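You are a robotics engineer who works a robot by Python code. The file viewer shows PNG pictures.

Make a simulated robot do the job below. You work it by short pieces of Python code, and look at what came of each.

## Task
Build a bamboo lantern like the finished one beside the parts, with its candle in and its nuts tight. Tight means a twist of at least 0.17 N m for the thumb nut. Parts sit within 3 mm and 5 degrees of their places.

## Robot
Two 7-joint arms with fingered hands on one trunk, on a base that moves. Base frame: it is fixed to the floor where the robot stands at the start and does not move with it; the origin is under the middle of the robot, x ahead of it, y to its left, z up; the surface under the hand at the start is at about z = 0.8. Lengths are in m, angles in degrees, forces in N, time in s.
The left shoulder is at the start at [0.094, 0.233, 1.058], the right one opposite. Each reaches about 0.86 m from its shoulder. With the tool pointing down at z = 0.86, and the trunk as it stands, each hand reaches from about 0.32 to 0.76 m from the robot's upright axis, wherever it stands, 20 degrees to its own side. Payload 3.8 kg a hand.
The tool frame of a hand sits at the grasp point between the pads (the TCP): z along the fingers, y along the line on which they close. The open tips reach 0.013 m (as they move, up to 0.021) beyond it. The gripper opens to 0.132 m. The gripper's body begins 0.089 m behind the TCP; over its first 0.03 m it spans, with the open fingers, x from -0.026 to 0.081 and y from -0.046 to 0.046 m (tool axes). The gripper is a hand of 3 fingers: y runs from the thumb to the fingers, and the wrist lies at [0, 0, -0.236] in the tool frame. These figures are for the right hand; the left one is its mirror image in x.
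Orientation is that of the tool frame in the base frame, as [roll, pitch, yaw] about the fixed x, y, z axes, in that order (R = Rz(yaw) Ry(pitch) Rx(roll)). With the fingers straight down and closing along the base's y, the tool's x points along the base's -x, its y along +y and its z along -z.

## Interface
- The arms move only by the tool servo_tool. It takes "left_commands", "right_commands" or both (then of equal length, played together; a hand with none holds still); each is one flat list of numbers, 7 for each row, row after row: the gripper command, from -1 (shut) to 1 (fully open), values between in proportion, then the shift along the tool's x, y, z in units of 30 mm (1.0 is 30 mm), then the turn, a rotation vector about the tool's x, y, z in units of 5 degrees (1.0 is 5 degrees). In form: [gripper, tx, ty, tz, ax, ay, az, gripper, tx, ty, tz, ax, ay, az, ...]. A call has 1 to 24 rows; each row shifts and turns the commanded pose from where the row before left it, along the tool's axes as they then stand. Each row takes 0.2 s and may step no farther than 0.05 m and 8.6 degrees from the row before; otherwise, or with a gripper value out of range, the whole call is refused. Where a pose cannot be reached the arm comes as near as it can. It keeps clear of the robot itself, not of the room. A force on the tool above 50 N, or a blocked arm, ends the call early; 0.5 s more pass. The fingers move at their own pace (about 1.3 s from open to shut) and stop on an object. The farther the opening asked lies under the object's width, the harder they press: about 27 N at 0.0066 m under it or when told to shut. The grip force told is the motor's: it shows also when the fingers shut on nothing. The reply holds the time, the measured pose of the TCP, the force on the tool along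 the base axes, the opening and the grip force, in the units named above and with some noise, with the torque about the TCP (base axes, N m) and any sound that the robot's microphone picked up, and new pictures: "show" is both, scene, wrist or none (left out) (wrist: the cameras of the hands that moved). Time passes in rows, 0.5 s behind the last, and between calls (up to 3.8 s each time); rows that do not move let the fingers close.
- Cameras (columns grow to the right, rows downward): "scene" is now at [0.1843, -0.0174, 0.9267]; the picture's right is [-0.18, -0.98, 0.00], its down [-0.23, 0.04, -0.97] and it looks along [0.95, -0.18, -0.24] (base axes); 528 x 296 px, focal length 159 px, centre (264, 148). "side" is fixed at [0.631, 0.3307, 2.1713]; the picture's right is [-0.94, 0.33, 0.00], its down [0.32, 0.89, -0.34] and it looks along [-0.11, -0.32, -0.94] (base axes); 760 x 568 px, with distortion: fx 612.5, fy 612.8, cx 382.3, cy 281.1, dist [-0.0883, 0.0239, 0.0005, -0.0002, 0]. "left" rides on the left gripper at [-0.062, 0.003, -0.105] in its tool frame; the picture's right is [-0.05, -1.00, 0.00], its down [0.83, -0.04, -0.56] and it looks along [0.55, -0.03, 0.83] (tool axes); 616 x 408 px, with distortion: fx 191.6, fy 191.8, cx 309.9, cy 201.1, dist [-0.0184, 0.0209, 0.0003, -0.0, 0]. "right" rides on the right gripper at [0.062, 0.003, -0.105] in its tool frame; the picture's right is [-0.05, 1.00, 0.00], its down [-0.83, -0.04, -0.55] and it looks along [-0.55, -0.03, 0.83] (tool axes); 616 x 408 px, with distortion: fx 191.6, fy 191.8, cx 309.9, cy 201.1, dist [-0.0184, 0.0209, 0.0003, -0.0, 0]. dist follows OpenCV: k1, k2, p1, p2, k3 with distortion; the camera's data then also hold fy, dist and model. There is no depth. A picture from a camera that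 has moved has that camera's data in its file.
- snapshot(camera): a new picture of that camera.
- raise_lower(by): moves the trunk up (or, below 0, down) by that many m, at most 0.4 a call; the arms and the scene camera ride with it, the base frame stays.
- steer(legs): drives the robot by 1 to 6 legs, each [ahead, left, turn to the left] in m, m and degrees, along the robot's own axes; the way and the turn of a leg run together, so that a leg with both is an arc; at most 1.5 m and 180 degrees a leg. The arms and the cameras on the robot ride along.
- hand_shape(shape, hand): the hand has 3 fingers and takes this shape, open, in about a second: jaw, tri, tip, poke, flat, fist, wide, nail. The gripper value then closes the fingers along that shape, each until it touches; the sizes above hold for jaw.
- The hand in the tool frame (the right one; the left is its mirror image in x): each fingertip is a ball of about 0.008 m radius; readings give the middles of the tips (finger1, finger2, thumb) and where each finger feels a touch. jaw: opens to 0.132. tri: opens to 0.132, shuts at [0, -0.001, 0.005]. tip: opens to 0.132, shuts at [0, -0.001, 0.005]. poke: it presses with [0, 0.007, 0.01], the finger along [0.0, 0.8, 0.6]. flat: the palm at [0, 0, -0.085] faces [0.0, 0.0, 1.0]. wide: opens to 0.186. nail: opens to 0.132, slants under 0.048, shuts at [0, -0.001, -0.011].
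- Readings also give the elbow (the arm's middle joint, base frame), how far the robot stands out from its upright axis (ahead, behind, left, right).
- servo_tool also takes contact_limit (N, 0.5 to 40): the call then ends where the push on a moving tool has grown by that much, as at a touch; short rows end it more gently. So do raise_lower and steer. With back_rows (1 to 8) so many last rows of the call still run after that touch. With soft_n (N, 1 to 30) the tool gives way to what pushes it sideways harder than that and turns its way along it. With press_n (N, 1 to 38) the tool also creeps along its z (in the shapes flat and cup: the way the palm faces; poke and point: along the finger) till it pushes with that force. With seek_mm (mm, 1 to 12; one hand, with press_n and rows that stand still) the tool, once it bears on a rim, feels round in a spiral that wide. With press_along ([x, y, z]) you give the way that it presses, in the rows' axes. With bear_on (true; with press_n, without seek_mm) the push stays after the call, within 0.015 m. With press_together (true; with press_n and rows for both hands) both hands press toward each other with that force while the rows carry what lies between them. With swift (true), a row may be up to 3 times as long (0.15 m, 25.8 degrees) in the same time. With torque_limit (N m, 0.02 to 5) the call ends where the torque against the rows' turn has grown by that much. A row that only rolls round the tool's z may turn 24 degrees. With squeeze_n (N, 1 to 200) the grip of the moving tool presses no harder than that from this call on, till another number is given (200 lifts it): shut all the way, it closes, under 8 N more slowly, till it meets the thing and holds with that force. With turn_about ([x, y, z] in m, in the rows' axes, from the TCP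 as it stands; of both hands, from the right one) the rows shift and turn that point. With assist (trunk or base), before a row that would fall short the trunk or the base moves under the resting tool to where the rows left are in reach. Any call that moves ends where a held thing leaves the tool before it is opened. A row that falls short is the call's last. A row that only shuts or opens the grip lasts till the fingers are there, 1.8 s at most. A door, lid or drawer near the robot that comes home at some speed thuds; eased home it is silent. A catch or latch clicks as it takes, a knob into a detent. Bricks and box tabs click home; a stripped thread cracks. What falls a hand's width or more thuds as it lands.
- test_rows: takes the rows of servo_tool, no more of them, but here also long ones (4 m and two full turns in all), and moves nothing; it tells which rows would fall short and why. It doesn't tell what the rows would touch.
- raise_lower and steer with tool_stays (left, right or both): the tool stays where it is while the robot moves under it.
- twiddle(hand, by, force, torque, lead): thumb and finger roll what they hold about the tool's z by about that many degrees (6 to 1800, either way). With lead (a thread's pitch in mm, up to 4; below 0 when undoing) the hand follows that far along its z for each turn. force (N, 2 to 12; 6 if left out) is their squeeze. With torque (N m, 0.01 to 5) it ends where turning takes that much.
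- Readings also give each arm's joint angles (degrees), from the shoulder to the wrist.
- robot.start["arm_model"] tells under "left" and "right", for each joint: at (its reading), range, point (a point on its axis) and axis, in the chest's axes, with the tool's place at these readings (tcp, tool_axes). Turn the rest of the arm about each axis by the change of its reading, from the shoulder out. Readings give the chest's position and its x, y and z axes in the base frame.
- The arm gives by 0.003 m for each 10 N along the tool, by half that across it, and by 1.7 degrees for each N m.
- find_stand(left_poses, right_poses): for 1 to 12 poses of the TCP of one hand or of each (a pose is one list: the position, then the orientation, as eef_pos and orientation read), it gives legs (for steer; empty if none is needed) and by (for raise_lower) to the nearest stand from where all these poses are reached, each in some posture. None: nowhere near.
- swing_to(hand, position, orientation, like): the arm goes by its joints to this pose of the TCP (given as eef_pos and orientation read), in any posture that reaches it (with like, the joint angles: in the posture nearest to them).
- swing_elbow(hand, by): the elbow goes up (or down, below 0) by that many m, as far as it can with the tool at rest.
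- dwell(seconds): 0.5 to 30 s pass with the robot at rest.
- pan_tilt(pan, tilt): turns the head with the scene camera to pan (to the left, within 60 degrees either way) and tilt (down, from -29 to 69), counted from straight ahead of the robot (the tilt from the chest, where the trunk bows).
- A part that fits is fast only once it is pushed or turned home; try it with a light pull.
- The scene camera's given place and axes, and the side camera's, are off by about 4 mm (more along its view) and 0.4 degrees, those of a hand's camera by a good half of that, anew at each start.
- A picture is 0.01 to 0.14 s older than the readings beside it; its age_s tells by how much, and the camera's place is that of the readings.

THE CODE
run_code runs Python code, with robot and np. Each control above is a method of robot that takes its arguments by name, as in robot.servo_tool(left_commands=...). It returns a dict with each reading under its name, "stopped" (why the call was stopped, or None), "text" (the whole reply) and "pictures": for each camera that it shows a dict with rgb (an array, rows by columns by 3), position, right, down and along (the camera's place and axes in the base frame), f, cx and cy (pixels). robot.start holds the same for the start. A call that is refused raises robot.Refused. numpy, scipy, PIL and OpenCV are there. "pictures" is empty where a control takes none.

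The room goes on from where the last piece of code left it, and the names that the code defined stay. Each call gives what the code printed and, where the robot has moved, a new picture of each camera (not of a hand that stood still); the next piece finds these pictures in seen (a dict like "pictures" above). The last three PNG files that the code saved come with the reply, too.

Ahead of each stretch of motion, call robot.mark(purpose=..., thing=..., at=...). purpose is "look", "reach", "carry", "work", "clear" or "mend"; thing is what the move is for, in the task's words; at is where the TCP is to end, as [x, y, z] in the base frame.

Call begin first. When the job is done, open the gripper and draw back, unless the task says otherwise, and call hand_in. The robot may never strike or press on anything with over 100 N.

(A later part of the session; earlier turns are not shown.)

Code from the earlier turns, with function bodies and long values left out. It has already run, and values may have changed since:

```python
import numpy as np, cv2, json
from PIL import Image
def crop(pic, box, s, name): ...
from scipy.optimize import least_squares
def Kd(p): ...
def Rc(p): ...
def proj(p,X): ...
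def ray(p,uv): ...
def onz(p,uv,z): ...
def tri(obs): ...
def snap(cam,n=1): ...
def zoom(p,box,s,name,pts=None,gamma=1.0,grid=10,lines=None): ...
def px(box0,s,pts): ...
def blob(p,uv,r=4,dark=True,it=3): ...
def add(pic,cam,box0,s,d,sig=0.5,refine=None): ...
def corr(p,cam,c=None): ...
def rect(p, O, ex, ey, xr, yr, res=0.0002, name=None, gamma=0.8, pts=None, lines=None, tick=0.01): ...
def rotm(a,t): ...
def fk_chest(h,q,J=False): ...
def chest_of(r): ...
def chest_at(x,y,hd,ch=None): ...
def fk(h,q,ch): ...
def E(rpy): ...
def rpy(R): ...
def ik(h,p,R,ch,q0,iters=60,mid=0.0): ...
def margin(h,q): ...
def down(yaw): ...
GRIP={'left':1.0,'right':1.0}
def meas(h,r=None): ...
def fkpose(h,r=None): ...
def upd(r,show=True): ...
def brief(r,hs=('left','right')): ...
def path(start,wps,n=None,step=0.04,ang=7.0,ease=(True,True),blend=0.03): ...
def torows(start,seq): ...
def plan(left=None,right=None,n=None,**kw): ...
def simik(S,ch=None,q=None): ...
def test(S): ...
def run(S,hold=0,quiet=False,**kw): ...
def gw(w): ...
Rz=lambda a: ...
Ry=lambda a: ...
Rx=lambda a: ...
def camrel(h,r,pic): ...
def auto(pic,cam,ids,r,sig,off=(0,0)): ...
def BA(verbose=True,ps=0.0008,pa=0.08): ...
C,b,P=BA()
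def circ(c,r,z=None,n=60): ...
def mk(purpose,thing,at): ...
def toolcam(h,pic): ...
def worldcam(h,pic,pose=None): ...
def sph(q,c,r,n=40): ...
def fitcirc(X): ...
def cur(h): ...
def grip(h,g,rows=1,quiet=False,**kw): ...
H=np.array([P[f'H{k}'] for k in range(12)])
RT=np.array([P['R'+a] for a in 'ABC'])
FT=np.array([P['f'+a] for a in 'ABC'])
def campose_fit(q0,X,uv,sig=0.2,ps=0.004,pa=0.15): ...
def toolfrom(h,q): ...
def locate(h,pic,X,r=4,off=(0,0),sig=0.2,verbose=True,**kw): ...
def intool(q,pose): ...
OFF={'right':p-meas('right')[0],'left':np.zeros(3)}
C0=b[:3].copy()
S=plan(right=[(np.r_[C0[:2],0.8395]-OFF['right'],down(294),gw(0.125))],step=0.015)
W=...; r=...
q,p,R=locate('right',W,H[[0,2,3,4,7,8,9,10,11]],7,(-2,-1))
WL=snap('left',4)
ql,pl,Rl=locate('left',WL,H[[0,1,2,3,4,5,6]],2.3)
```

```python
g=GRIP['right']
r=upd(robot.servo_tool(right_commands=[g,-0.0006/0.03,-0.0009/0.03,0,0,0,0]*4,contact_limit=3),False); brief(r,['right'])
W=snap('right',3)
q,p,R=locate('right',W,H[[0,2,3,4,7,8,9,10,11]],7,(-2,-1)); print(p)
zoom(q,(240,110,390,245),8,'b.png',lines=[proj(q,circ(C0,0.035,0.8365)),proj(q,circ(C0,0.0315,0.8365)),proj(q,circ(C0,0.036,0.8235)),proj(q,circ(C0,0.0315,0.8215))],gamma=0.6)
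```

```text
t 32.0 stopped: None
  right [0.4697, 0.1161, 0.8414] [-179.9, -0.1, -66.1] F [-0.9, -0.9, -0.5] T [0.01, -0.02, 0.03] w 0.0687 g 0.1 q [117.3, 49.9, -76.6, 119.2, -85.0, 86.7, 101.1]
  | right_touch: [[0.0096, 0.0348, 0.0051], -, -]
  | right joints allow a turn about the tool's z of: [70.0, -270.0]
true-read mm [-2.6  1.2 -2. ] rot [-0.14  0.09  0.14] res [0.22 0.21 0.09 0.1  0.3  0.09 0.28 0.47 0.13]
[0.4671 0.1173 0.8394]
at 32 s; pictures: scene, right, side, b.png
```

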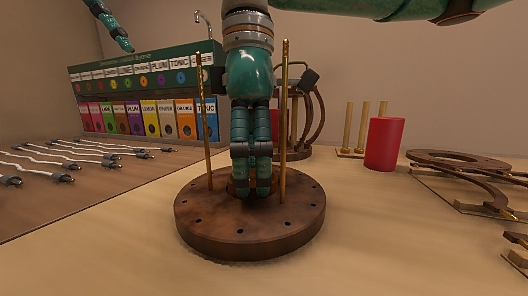

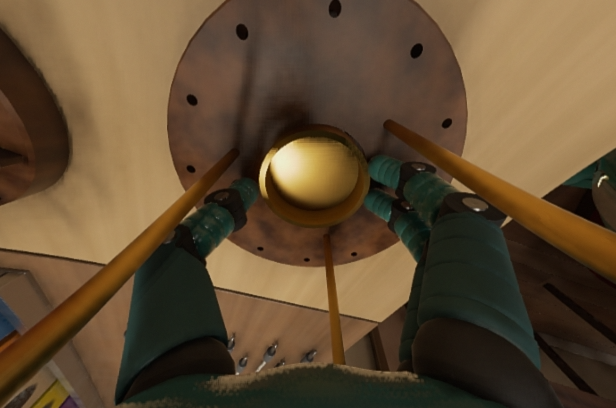

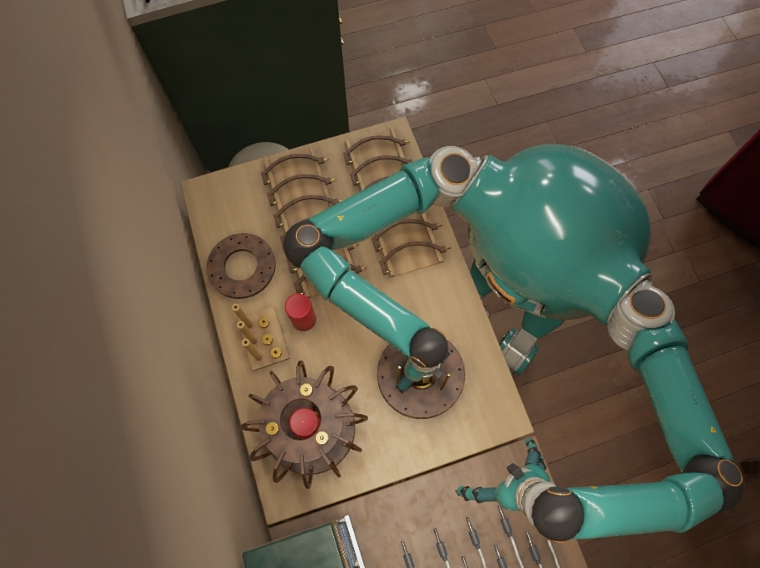

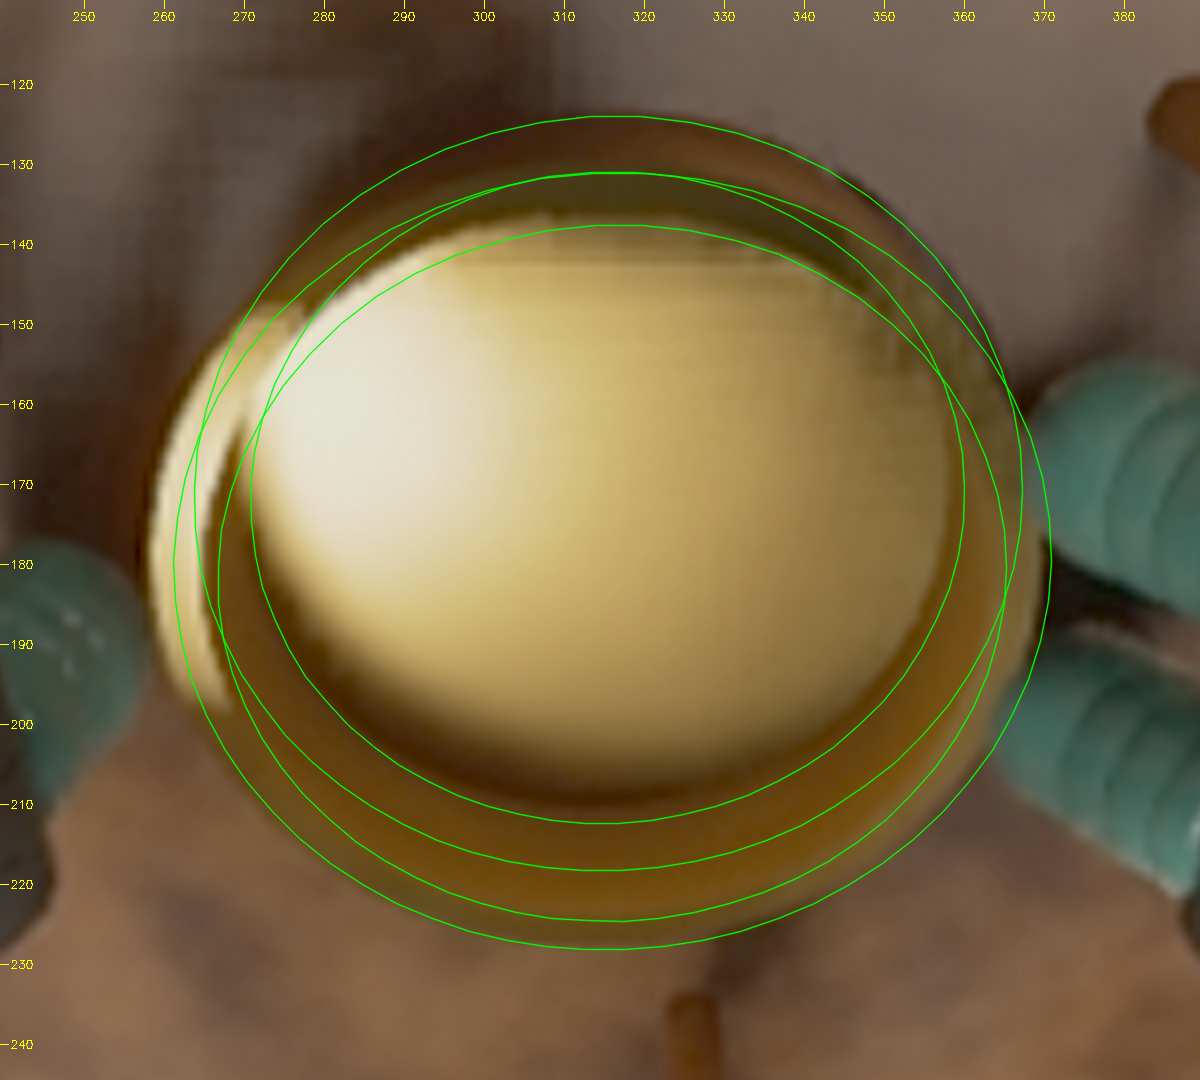

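```python
OFF['right']=np.array([-0.0027,0.0012,-0.002])
mk('clear','candle cup',[C0[0],C0[1],1.03])
p,R=meas('right')
S=plan(right=[(p+[-0.001,-0.0015,0.002],down(294),gw(0.082)),(np.r_[C0[:2],0.885]-OFF['right'],down(294),gw(0.082))],step=0.015)
S['right']=[(p,R,gw(0.08))]+S['right']; S['right']=[(a,bb,gw(0.082)) for a,bb,_ in S['right']]
r=run(S)
W=snap('right',3)
q,p,R=locate('right',W,H[[0,1,2,3,4,7,8,9,10,11]],5,(-2,-1)); print(p)
zoom(q,(255,100,370,210),9,'b.png',lines=[proj(q,circ(C0,0.035,0.8365)),proj(q,circ(C0,0.0315,0.8365))],gamma=0.6)
Sc=snap('scene',3); qs=corr(Sc,'scene'); zoom(qs,(210,155,295,210),14,'a.png',lines=[proj(qs,circ(C0,0.035,0.8365))],gamma=0.6)
```

```text
t 34.0 stopped: None
  right [0.4675, 0.1133, 0.8886] [-179.9, -0.1, -66.1] F [0.5, -0.3, 0.3] T [0.02, 0.04, -0.02] w 0.0819 g 0.1 q [121.3, 51.4, -72.8, 119.0, -78.9, 90.3, 100.9]
  | right joints allow a turn about the tool's z of: [70.0, -270.0]
true-read mm [-2.6  0.7 -3.6] rot [-0.04  0.14  0.13] res [ 0.05 10.27  0.13  0.15  0.07  0.09  0.13  0.38  0.28  0.08]
[0.4649 0.114  0.885 ]
at 34 s; pictures: scene, right, side, b.png, a.png
```

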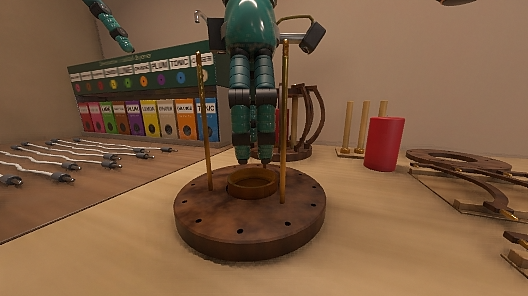

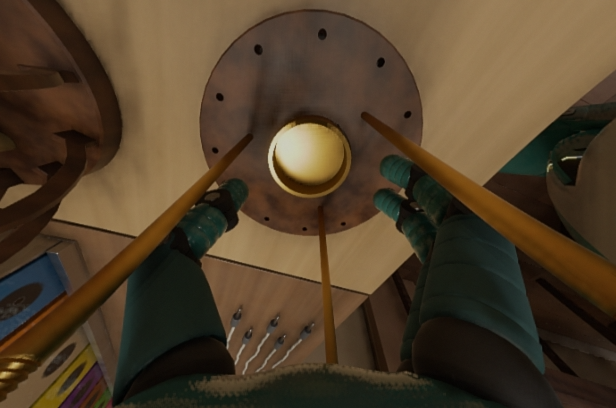

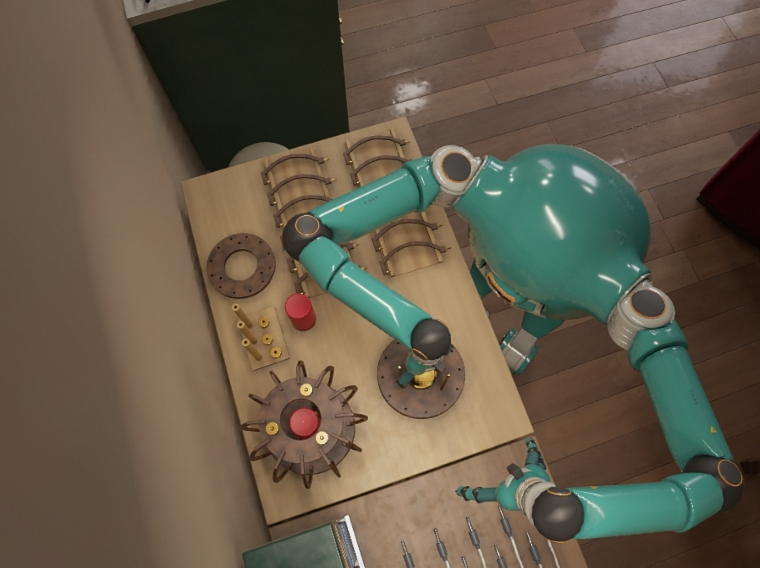

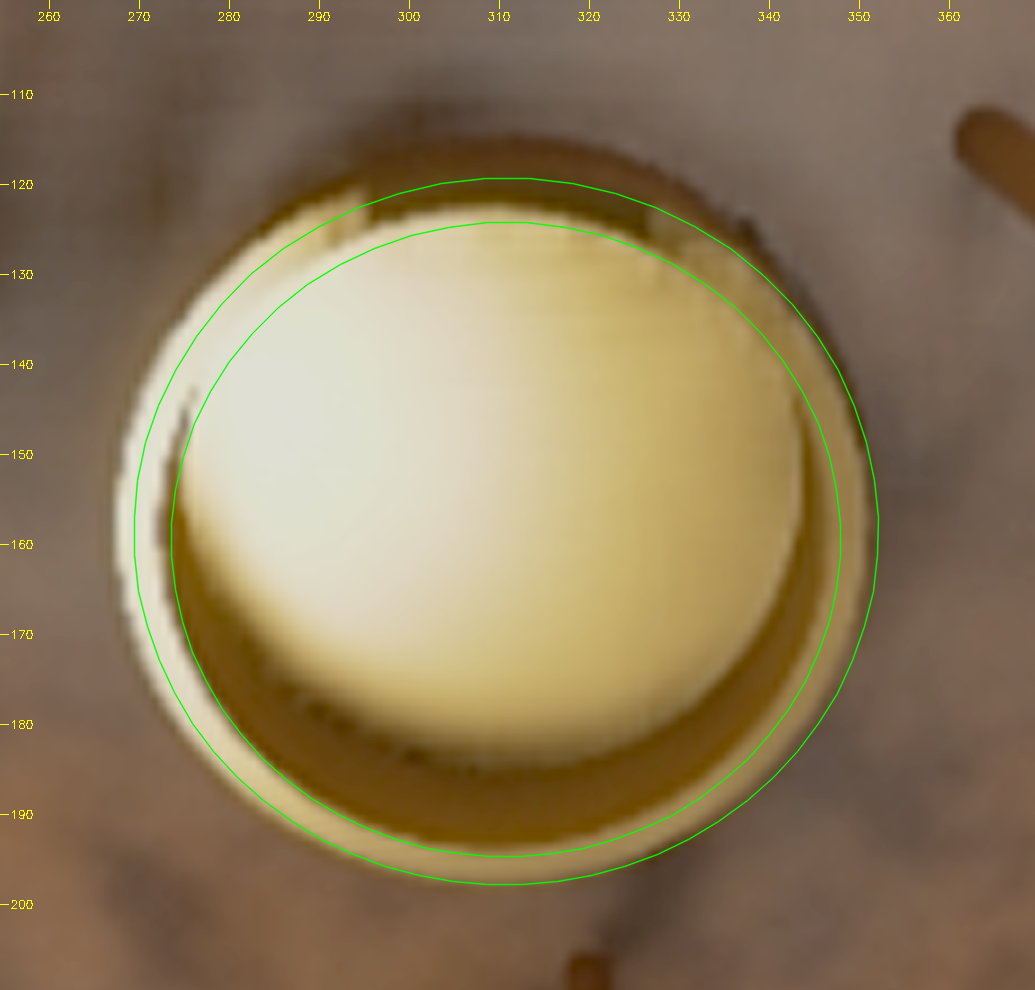

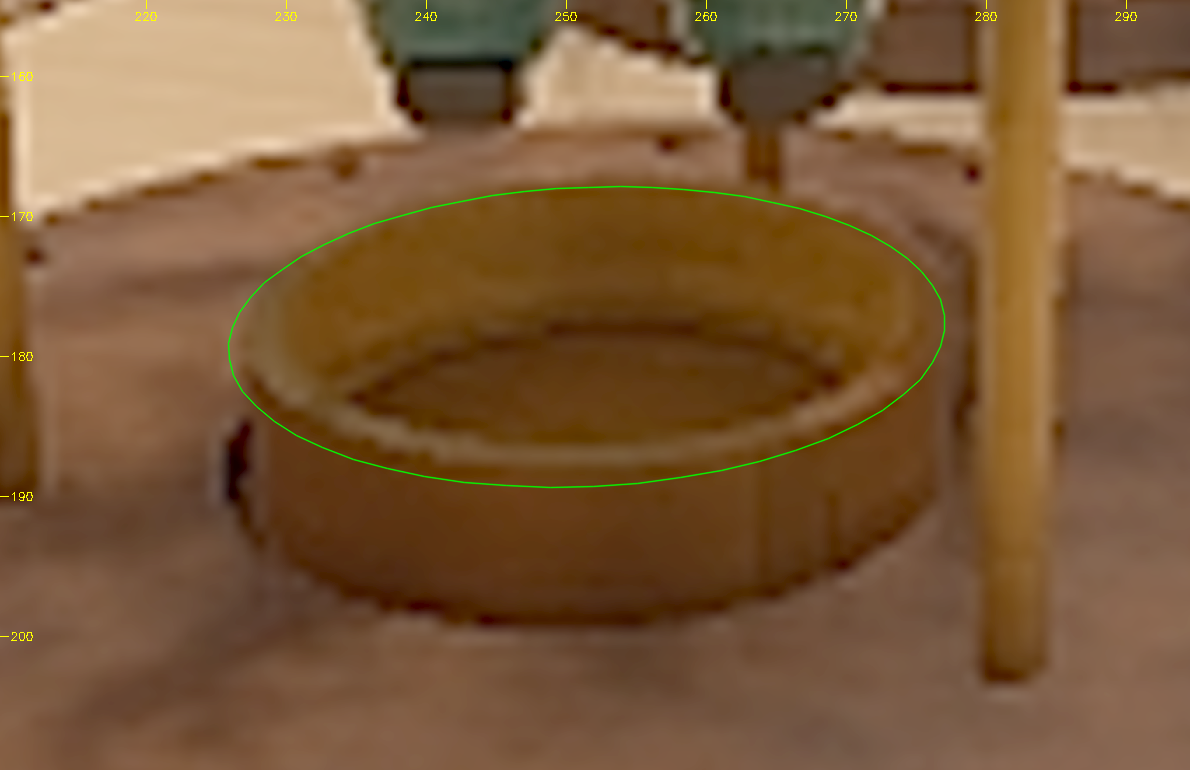

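```python
def locscene(pic,ids=(2,3,4,5,6,7,8,9,10),verbose=True):
    q0=corr(pic,'scene'); X=H[list(ids)]
    uv=np.array([blob(pic,u,3.5,it=5) for u in proj(q0,X)]); q,res,d=campose_fit(q0,X,uv,0.2,0.002,0.1)
    if verbose: print('scene corr',(d[:3]*1e3).round(1),np.degrees(d[3:]).round(2),np.abs(res).max(1).round(2))
    return q
qs=locscene(Sc,(3,4,5,6,7,8,9))
def onplane(q,uv,O,n):
    v=ray(q,uv); t=((O-q['position'])@n)/(v@n); return q['position']+v*t[:,None]
sets=[(q,px((255,100),9,[(115,530),(125,440),(165,335),(230,260),(868,520),(860,430),(855,640),(800,760),(700,845),(600,878),(500,885),(400,872),(300,835),(200,755),(140,650)]),0),
(q,px((255,100),9,[(157,530),(175,630),(230,730),(320,800),(420,838),(520,847),(620,830),(720,775),(795,680),(830,550),(820,430),(500,205),(400,212),(600,215)]),1),
(qs,px((210,155),14,[(570,445),(440,430),(350,400),(700,428),(820,385)]),1),
(qs,px((210,155),14,[(570,467),(420,450),(300,410),(720,450),(860,395),(600,183),(450,197),(780,203),(245,350),(935,320)]),0)]
def f(x):
    n=np.array([x[3],x[4],1]); n/=np.linalg.norm(n)
    return np.concatenate([(np.linalg.norm(onplane(qq,uv,x[:3],n)-x[:3],axis=1)-x[5+k])*(1 if qq is q else 0.4) for qq,uv,k in sets])
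s=least_squares(f,np.r_[C0[:2],0.8365,0,0,0.035,0.0315],x_scale=1e-3); print((s.x[:3]-C0)*1e3,np.degrees(s.x[3:5]),s.x[5:],s.fun.std())
```

```text
scene corr [ 0.   0.  -0.2] [-0.    0.01  0.  ] [0.17 0.15 0.   0.04 0.03 0.03 0.08]
[ 1.4753 -0.6156 13.7444] [2.0642 0.1854] [0.0357 0.0316] 0.0004827229775867944
at 34 s; pictures: none, as the robot has not moved
```

```python
def T(h,p): return np.array(p,float)-OFF[h]
cd=P['candle']
mk('reach','candle',[cd[0],cd[1],0.892])
S=plan(right=[(T('right',[C0[0],C0[1],1.045]),down(294)),(T('right',[0.61,-0.04,1.03]),down(282)),(T('right',[cd[0],cd[1],0.955]),down(275))],step=0.03,blend=0.035); t=test(S)
print(np.array([s[0] for s in S['right']]))
r=run(S,hold=1)
W=snap('right',3); q=worldcam('right',W)
zoom(q,(120,60,440,260),4.5,'b.png',proj(q,[P[k] for k in ('S0','S1','S2','nut0','ga','gb','gc','candle')]),lines=[proj(q,circ(cd,0.0285))],gamma=0.7)
```

```text
test: every row is in reach
right fingertips at the last pose, as now bent (base frame): [[0.629, -0.116, 0.947], [0.628, -0.092, 0.947], [0.728, -0.095, 0.949]]
[[ 0.4675  0.1133  0.8978]
 [ 0.4676  0.1132  0.92  ]
 [ 0.4676  0.1131  0.9489]
 [ 0.4677  0.113   0.9777]
 [ 0.4677  0.1129  1.0065]
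 [ 0.4704  0.11    1.0312]
 [ 0.4811  0.0987  1.0433]
 [ 0.4992  0.0794  1.0437]
 [ 0.5189  0.0585  1.0417]
 [ 0.5386  0.0375  1.0397]
 [ 0.5583  0.0166  1.0376]
 [ 0.578  -0.0043  1.0356]
 [ 0.5976 -0.025   1.0328]
 [ 0.6158 -0.0435  1.0242]
 [ 0.6325 -0.0595  1.0086]
 [ 0.6485 -0.0743  0.9897]
 [ 0.6639 -0.0885  0.9715]
 [ 0.6731 -0.097   0.9606]
 [ 0.6762 -0.0998  0.957 ]]
t 38.0 stopped: None
  right [0.6794, -0.0989, 0.9524] [179.7, 0.0, -84.7] F [-0.1, -1.0, 0.1] T [0.03, 0.01, 0.0] w 0.0819 g 0.1 q [117.5, 93.1, -71.0, 107.1, -72.4, 97.8, 67.7]
  | right joints allow a turn about the tool's z of: [100.0, -240.0]
at 38 s; pictures: scene, right, side, b.png
```

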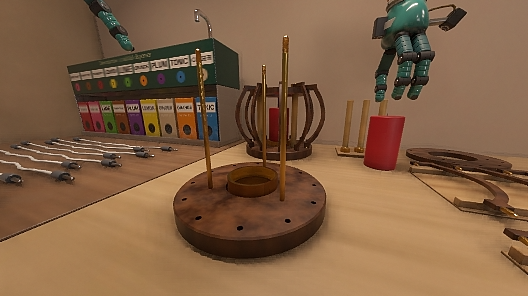

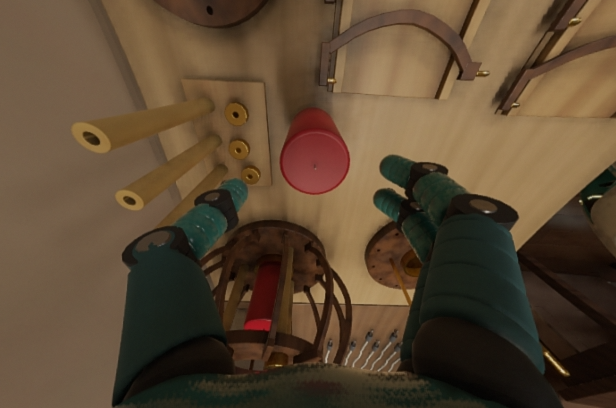

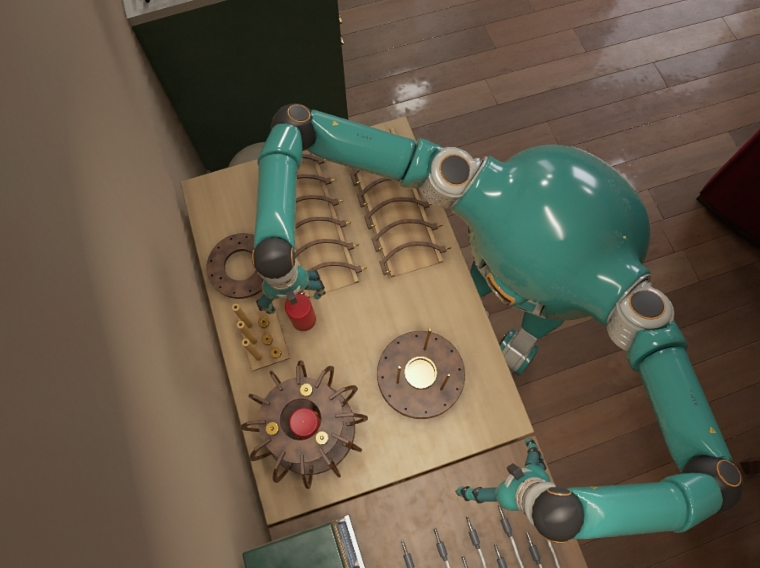

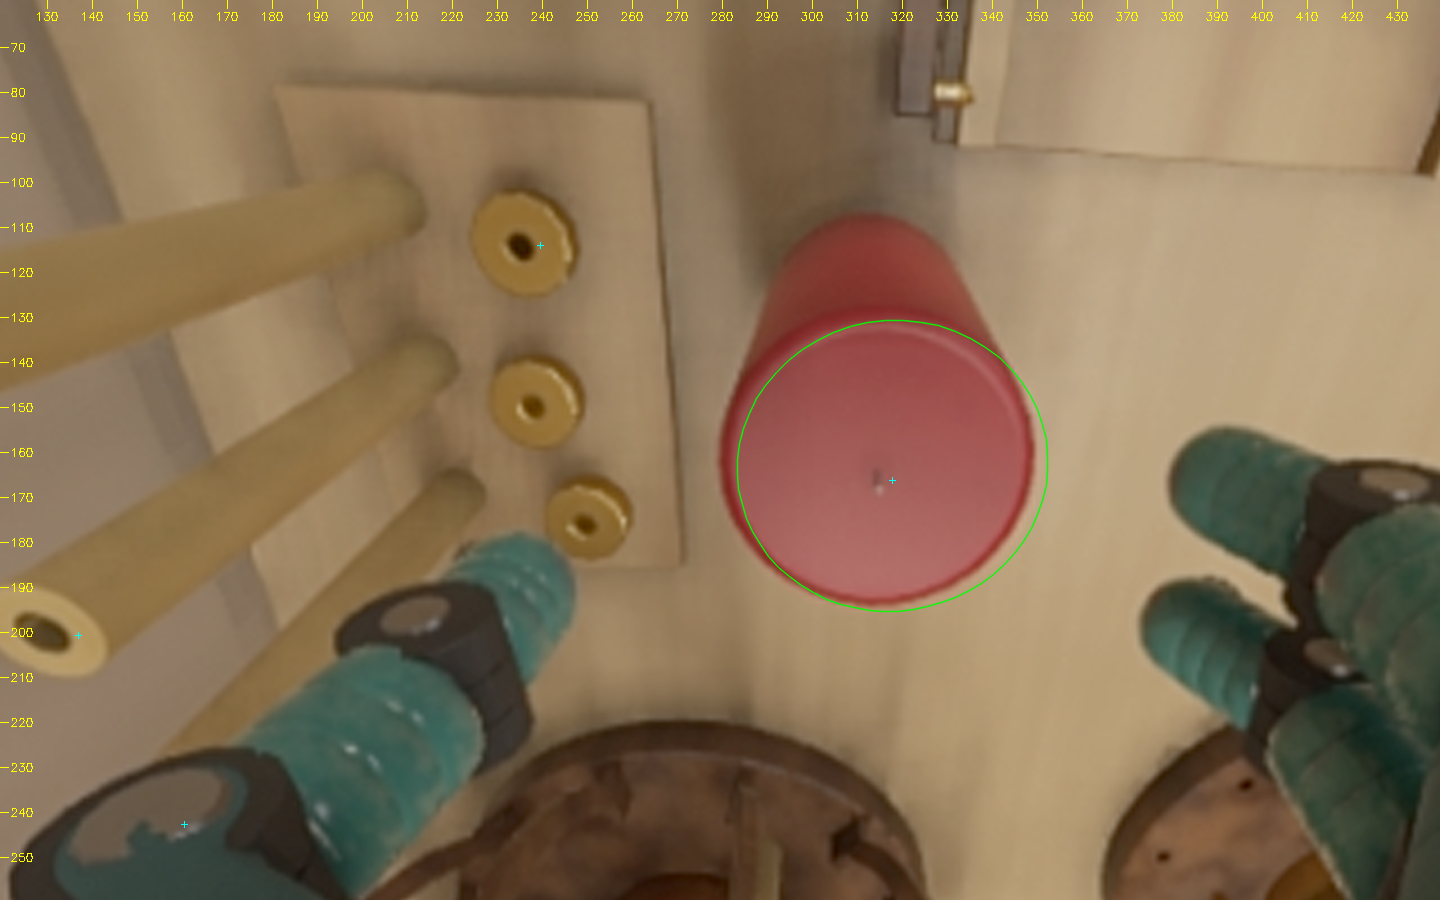

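```python
W2=snap('right',3); print(W['position'],seen['right']['position'],W2['position'],worldcam('right',W)['position'])
r=upd(robot.dwell(seconds=0.5),False); brief(r,['right']); W=snap('right',3); print(W['position'],worldcam('right',W)['position'])
q=worldcam('right',W)
zoom(q,(60,60,380,260),4.5,'b.png',proj(q,[P[k]-OFF['right'] for k in ('S0','S1','S2','nut0','ga','gb','gc','candle')]),lines=[proj(q,circ(cd-OFF['right'],0.0285))],gamma=0.7)
zoom(q,(300,0,616,130),5,'a.png',gamma=0.7)
```

```text
[ 0.6835 -0.1593  1.0563] [ 0.6835 -0.1593  1.0563] [ 0.6835 -0.1593  1.0563] [ 0.6832 -0.1621  1.0574]
t 38.5 stopped: None
  right [0.6792, -0.0986, 0.9526] [179.7, 0.0, -84.7] F [-0.3, -0.5, -0.1] T [0.01, -0.01, 0.03] w 0.0819 g 0.0 q [117.5, 93.0, -71.0, 107.2, -72.5, 97.8, 67.8]
  | left_mean force: [0.03, -0.06, -0.25]
  | right_mean force: [-0.19, -0.23, -0.08]
[ 0.6832 -0.159   1.0565] [ 0.683  -0.1618  1.0576]
at 39 s; pictures: scene, side, b.png, a.png
```

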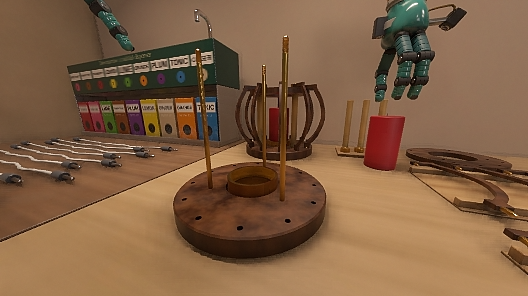

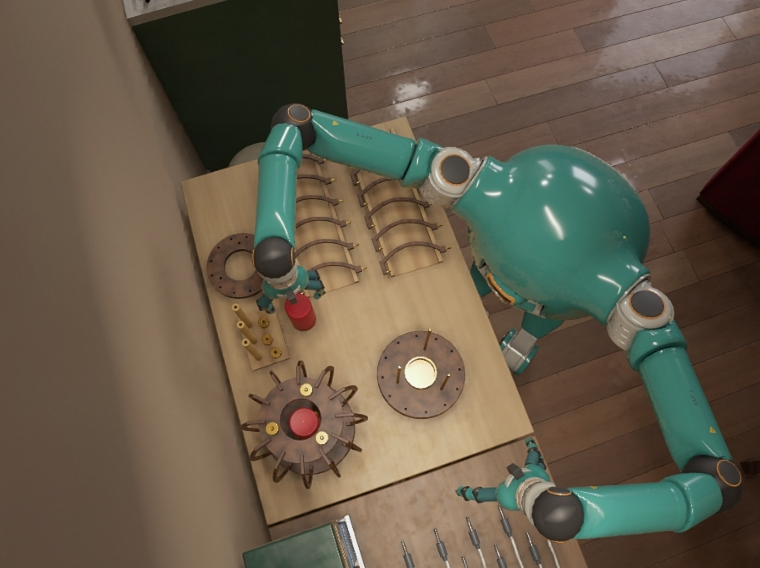

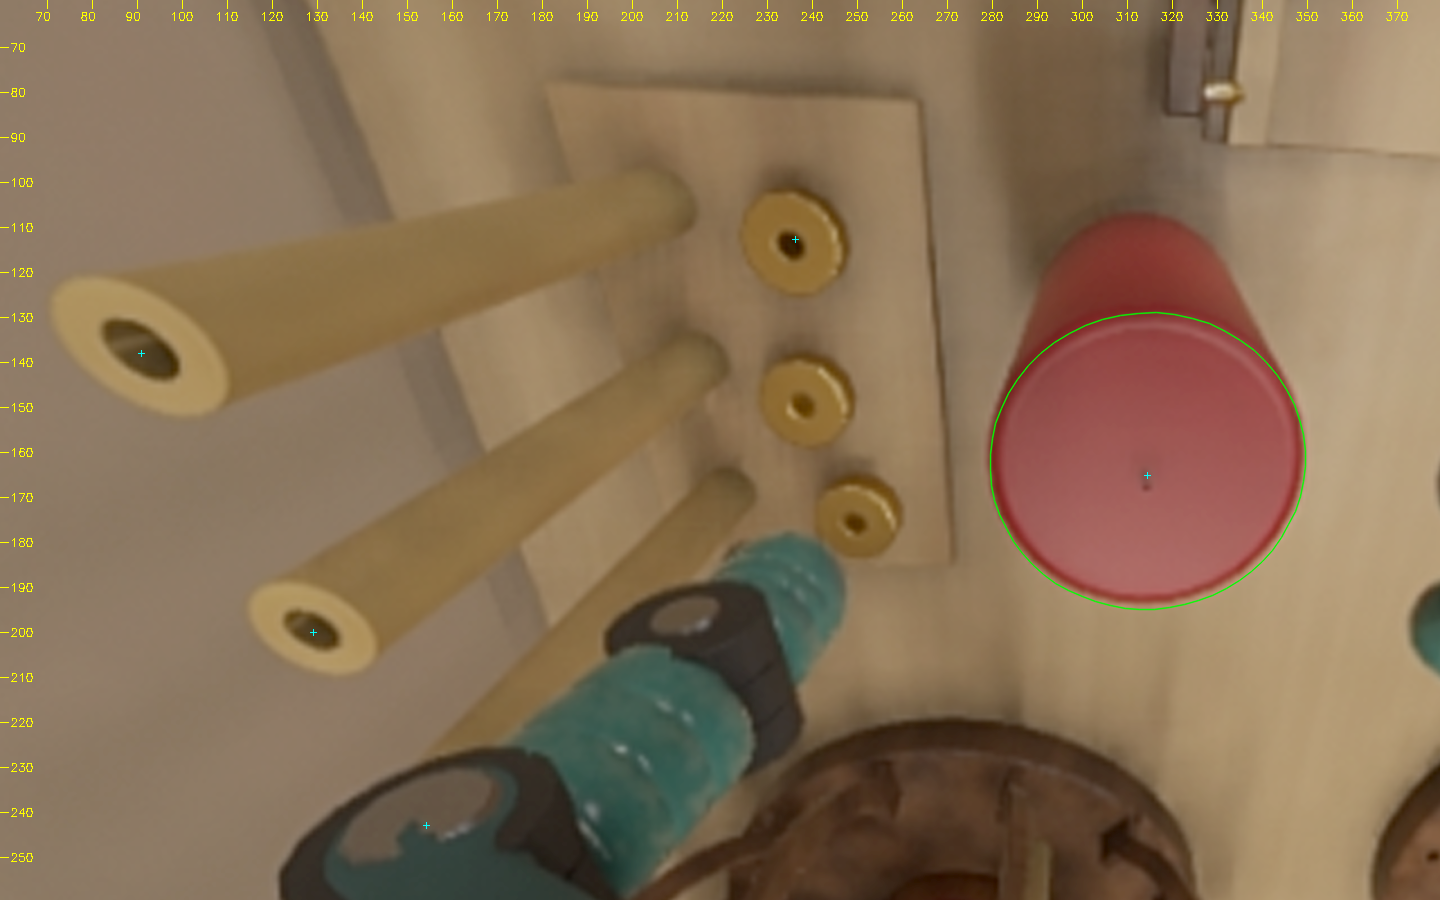

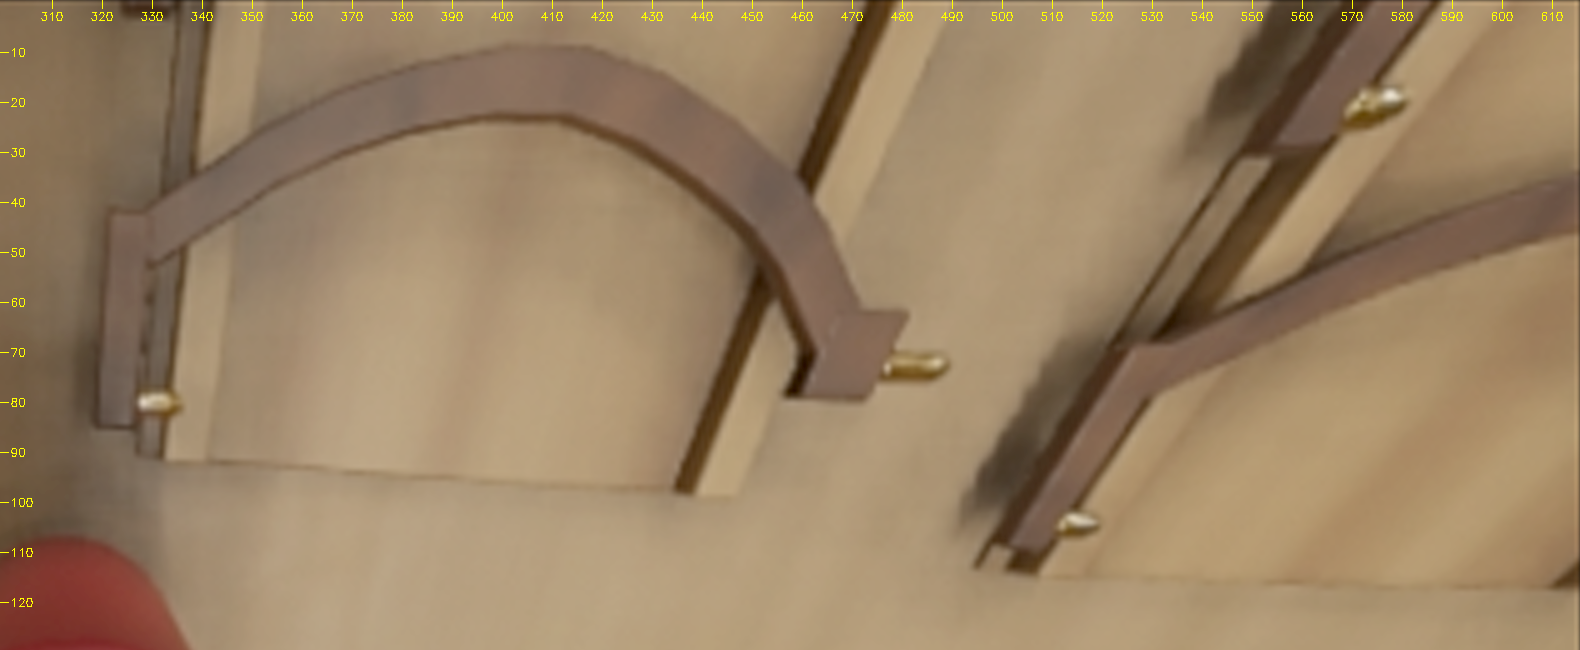

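```python
W_rib=(W,worldcam('right',W,(meas('right')[0]+OFF['right'],meas('right')[1])))
S=plan(right=[(T('right',[cd[0],cd[1]+0.0005,0.892]),down(275),gw(0.075))],step=0.02)
r=run(S)
r=grip('right',-1,squeeze_n=20)
Wg=snap('right',2)
mk('carry','candle',[C0[0],C0[1],0.91])
p,R=meas('right')
S=plan(right=[(p+[-0.004,0.002,0.05],down(275))],step=0.02); r=run(S,hold=2); print(r['right_fingertips'])
W=snap('right',2)
Image.fromarray(np.hstack([zoom(Wg,(230,110,400,260),4.5,None,gamma=0.7),zoom(W,(230,110,400,260),4.5,None,gamma=0.7)])).save('a.png')
```

```text
t 40.1 stopped: None
  right [0.6745, -0.0992, 0.8945] [-179.9, 0.1, -84.7] F [-0.5, 0.9, -0.3] T [0.04, 0.01, 0.0] w 0.0756 g 0.0 q [111.3, 94.2, -74.5, 112.3, -76.8, 88.6, 68.9]
  | right joints allow a turn about the tool's z of: [100.0, -240.0]
t 41.6 stopped: None
  right [0.6744, -0.0992, 0.8949] [-179.9, 0.2, -84.7] F [-0.8, 0.3, 0.0] T [-0.01, 0.0, 0.0] w 0.052 g 17.7 q [111.3, 94.2, -74.4, 112.2, -76.8, 88.6, 68.9]
  | left_mean force: [0.11, -0.38, 0.01]
  | right_mean force: [0.22, -0.06, 0.11]
  | right_touch: [[0.0076, 0.0242, 0.0049], [-0.0108, 0.0264, 0.0044], [-0.0013, -0.0299, 0.0042]]
  | right joints allow a turn about the tool's z of: [100.0, -240.0]
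  tips [[0.013, 0.0302, 0.0052], [-0.012, 0.033, 0.0051], [0.0003, -0.0376, 0.0042]]
t 43.2 stopped: None
  right [0.6696, -0.0986, 0.944] [-179.9, 0.2, -85.2] F [0.2, 0.0, -2.5] T [-0.03, 0.01, -0.02] w 0.0495 g 20.3 q [115.7, 94.0, -70.7, 110.4, -73.0, 95.9, 70.0]
  | left_mean force: [0.21, 0.25, -0.21]
  | right_mean force: [0.35, -0.19, -1.83]
  | right_touch: [[0.0092, 0.0253, 0.0052], [-0.0109, 0.0263, 0.005], [-0.0003, -0.0298, 0.0041]]
  | right joints allow a turn about the tool's z of: [100.0, -240.0]
[[0.0114, 0.0294, 0.0046], [-0.0116, 0.0315, 0.0047], [0.0009, -0.0349, 0.0045]]
at 43 s; pictures: scene, right, side, a.png
```

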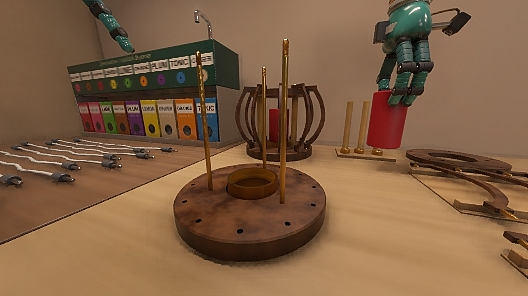

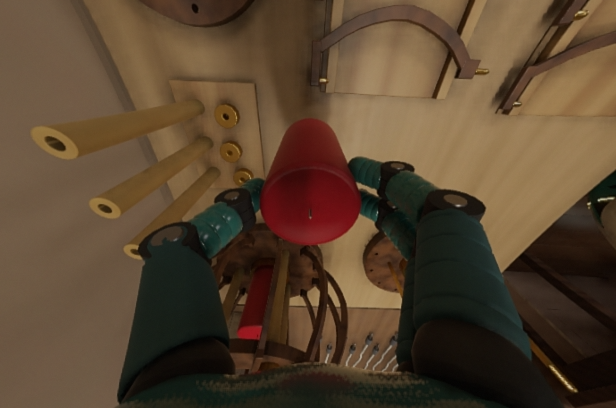

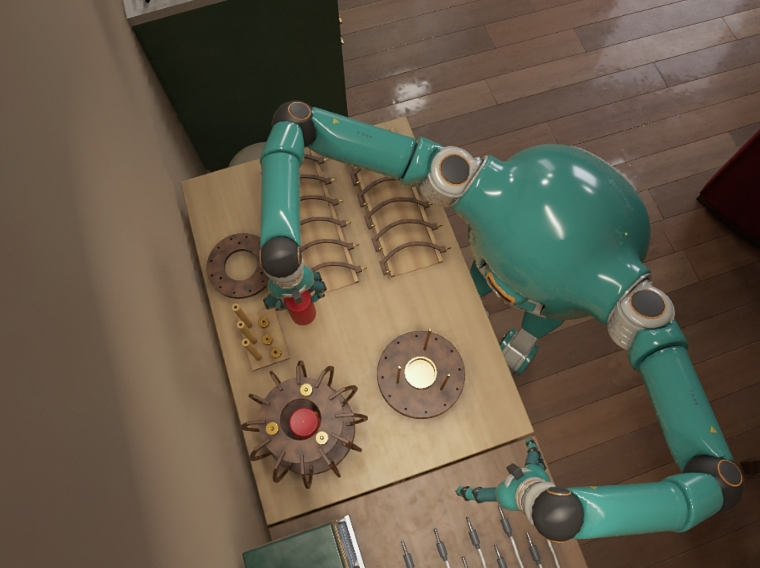

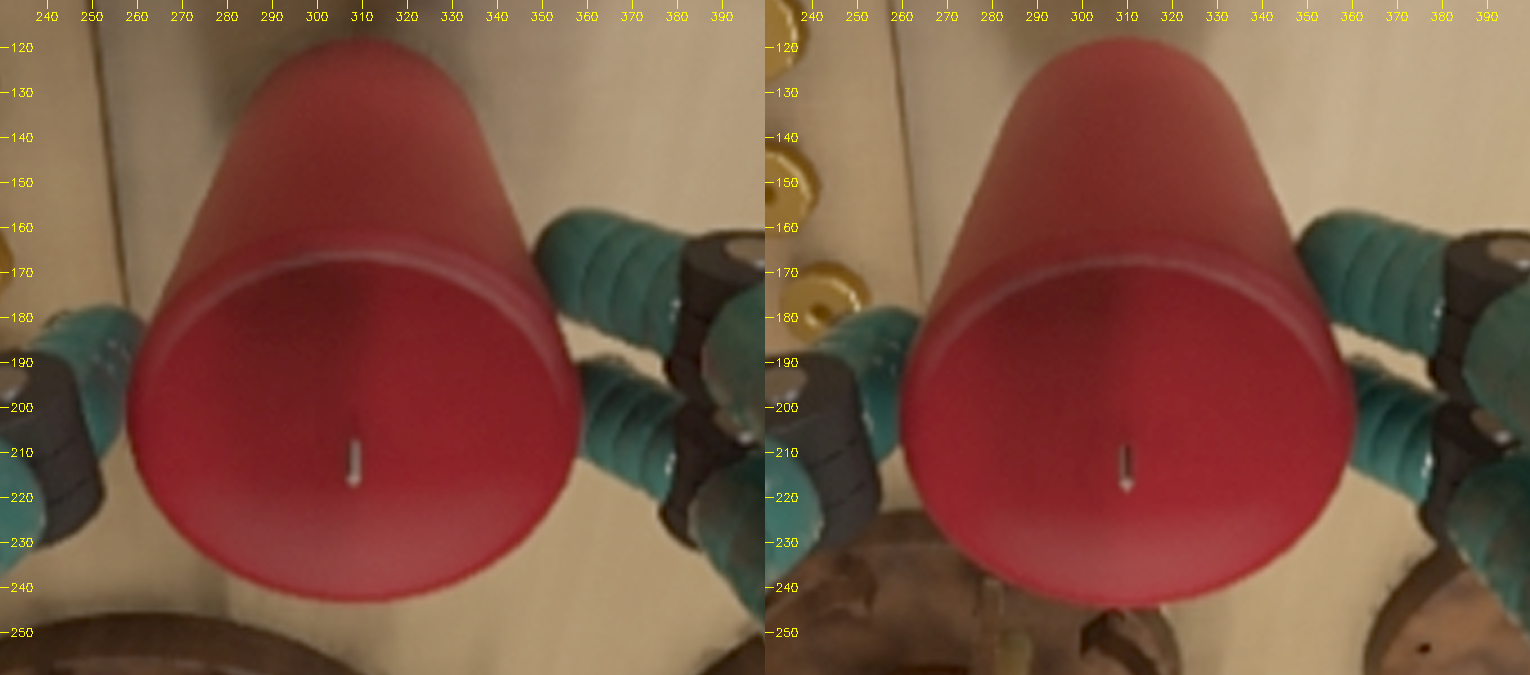

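```python
S=plan(right=[(T('right',[0.60,-0.02,1.10]),down(280)),(T('right',[C0[0],C0[1],1.115]),down(294)),(T('right',[C0[0],C0[1],1.06]),down(294))],step=0.025,blend=0.03); t=test(S)
r=run(S,hold=1)
if not r['stopped']:
    S=plan(right=[(T('right',[C0[0],C0[1],0.952]),down(294))],step=0.02); r=run(S,hold=2)
W=snap('right',3); Sc=snap('scene',3); WL=snap('left',3)
```

```text
test: every row is in reach
right fingertips at the last pose, as now bent (base frame): [[0.448, 0.091, 1.057], [0.436, 0.112, 1.057], [0.502, 0.128, 1.058]]
t 47.5 stopped: None
  right [0.4703, 0.1153, 1.0623] [-179.9, -0.3, -65.9] F [-0.4, 0.1, -2.5] T [0.02, 0.01, -0.01] w 0.0495 g 19.9 q [146.1, 54.2, -74.0, 103.2, -56.5, 99.6, 91.3]
  | right_touch: [[0.0093, 0.024, 0.0043], [-0.0113, 0.0276, 0.0044], [-0.0019, -0.0302, 0.0039]]
  | right joints allow a turn about the tool's z of: [90.0, -270.0]
t 49.6 stopped: None
  right [0.4673, 0.1124, 0.9546] [179.4, 0.4, -66.0] F [-1.2, 0.8, -2.0] T [0.02, 0.0, 0.0] w 0.0495 g 19.9 q [136.9, 55.0, -78.9, 115.3, -65.8, 87.8, 96.0]
  | left_mean force: [0.22, -0.07, 0.35]
  | right_mean force: [0.28, 0.12, -2.65]
  | right_touch: [[0.0091, 0.0236, 0.0048], [-0.0105, 0.0269, 0.0049], [-0.0016, -0.0303, 0.004]]
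  | right joints allow a turn about the tool's z of: [80.0, -270.0]
at 50 s; pictures: scene, right, side
```

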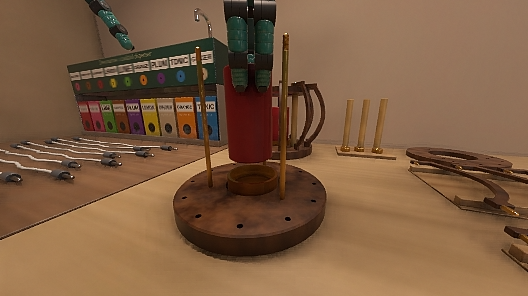

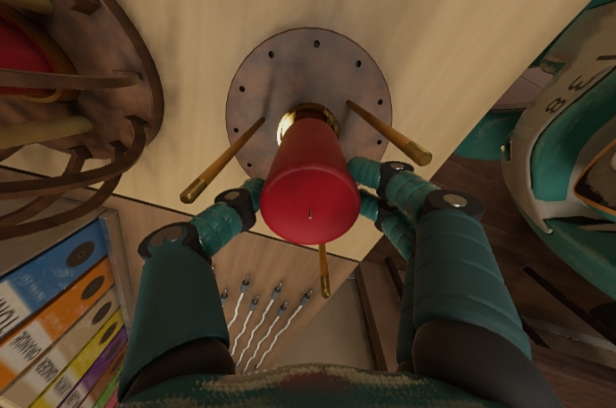

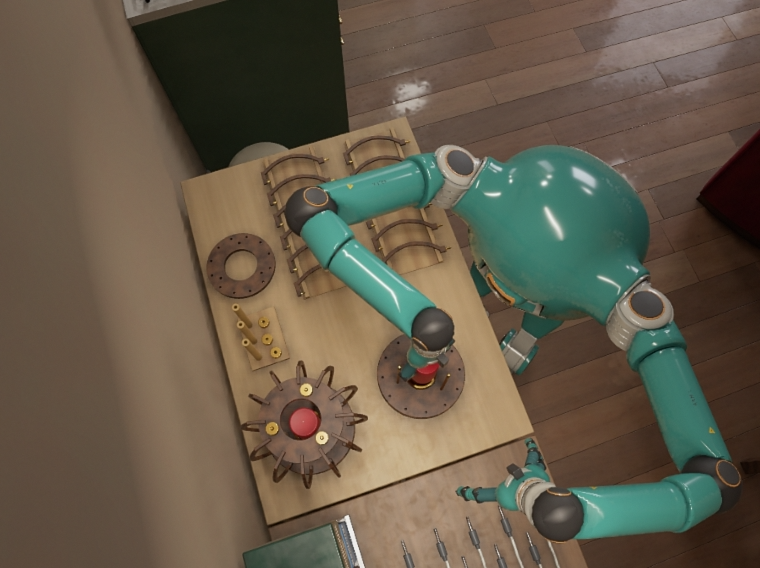

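```python
from scipy.ndimage import map_coordinates, gaussian_filter
from scipy.spatial import ConvexHull
def cylpts(a,bb,r,n=72):
    a=np.array(a,float); bb=np.array(bb,float); v=(bb-a)/np.linalg.norm(bb-a); e1=np.cross(v,[1,0.01,0.02]); e1/=np.linalg.norm(e1); e2=np.cross(v,e1)
    t=np.linspace(0,2*np.pi,n,endpoint=False); c=r*(np.outer(np.cos(t),e1)+np.outer(np.sin(t),e2)); return np.r_[a+c,bb+c]
def hull(uv):
    h=ConvexHull(uv); return uv[h.vertices],h.equations
def hulldist(eq,pts): return (pts@eq[:,:2].T+eq[:,2]).max(1)
def resample(poly,d=2.0):
    poly=np.r_[poly,poly[:1]]; s=np.r_[0,np.cumsum(np.linalg.norm(np.diff(poly,axis=0),axis=1))]; t=np.arange(0,s[-1],d)
    f=lambda t:np.c_[np.interp(t%s[-1],s,poly[:,0]),np.interp(t%s[-1],s,poly[:,1])]
    pts=f(t); tg=f(t+0.5)-f(t-0.5); tg/=np.linalg.norm(tg,axis=1,keepdims=True); return pts,np.c_[tg[:,1],-tg[:,0]]
def findedges(img,pts,nrm,w=3.0,thr=4.0,sign=None):
    ts=np.arange(-w,w+0.01,0.25); G=pts[:,None,:]+ts[None,:,None]*nrm[:,None,:]
    if img.ndim==2: img=img[...,None]
    V=np.stack([map_coordinates(img[...,c],[G[...,1],G[...,0]],order=3,mode='nearest',prefilter=False) for c in range(img.shape[2])],-1)
    D=np.gradient(V,0.25,axis=1); M=np.linalg.norm(D,axis=2) if sign is None else sign*D[...,0]
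    i=M[:,1:-1].argmax(1)+1; k=np.arange(len(pts)); a,bq,c=M[k,i-1],M[k,i],M[k,i+1]
    dd=np.clip(0.5*(a-c)/np.minimum(a-2*bq+c,-1e-9),-1,1); ok=(bq>thr)&(i>1)&(i<len(ts)-2)
    ok&=(pts[:,0]>3)&(pts[:,1]>3)&(pts[:,0]<img.shape[1]-4)&(pts[:,1]<img.shape[0]-4)
    return pts+(ts[i]+0.25*dd)[:,None]*nrm, ok
def fitconvex(model,x0,cams,feat,ws=(5,3,2),thr=4,sign=None,prior=None,mask=None):
    x=np.array(x0,float); imgs=[feat(q['rgb'].astype(float)) for q in cams]
    for w in ws:
        EP=[]
        for j,(q,im) in enumerate(zip(cams,imgs)):
            poly,eq=hull(proj(q,model(x))); pts,nr=resample(poly); e,ok=findedges(im,pts,nr,w,thr,sign)
            if mask: ok&=mask(j,e)
            EP.append(e[ok])
        f=lambda x:np.concatenate([hulldist(hull(proj(q,model(x)))[1],e)/0.3 for q,e in zip(cams,EP) if len(e)]+([prior(x)] if prior else []))
        s=least_squares(f,x,x_scale=1e-3,loss='cauchy',diff_step=None); x=s.x
    return x,EP,s
def showfit(cams,polys,EP,name,pad=12,H_=620):
    ims=[]
    for j,q in enumerate(cams):
        al=np.concatenate(polys[j]); lo=al.min(0)-pad; hi=al.max(0)+pad; s=H_/(hi[1]-lo[1]); s=min(s,700/(hi[0]-lo[0]))
        im=zoom(q,(lo[0],lo[1],hi[0],hi[1]),s,None,EP[j] if EP else None,0.7,0,[np.r_[pp,pp[:1]] for pp in polys[j]])
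        o=np.zeros((H_,im.shape[1],3),np.uint8); o[:min(H_,im.shape[0])]=im[:H_]; ims.append(o)
    Image.fromarray(np.hstack(ims)).save(name)
q,p,R=locate('right',W,H[[0,1,6,7,8,9,10,11]],4.5,(-2,-1)); qs=locscene(Sc,(3,4,5,6,7,8,9)); ql,pl,Rl=locate('left',WL,H[[0,1,2,3,4,5,6]],2.3)
red=lambda im:(im[...,0]-im[...,1])/(im[...,0]+im[...,1]+10)*200
model=lambda x:cylpts(x[:3],x[:3]+x[5]*np.array([x[3],x[4],1]),x[6])
x,EP,s=fitconvex(model,[p[0],p[1],p[2]-0.087,0,0,0.103,0.028],[q,qs,ql],red,sign=-1)
print('bottom',x[:3],'tilt',np.degrees(x[3:5]),x[5:],'tool',p,rpy(R))
showfit([q,qs,ql],[[hull(proj(c,model(x)))[0]] for c in (q,qs,ql)],EP,'a.png')
```

```text
true-read mm [-3.3  2.2 -3. ] rot [0.05 0.05 0.06] res [0.05 0.09 0.2  0.01 0.23 0.2  0.2  0.11]
scene corr [-0.1  0.1 -0.4] [0.03 0.07 0.02] [0.11 0.02 0.05 0.09 0.09 0.03 0.18]
true-read mm [-1.9 -2.6 -0.1] rot [-0.02  0.06  0.05] res [0.05 0.14 0.07 0.12 0.15 0.26 0.11]
bottom [0.4641 0.1151 0.8621] tilt [0.4651 0.0143] [0.1064 0.0284] tool [0.464  0.1146 0.9516] [179.3722   0.4705 -65.9386]
at 50 s; pictures: a.png
```

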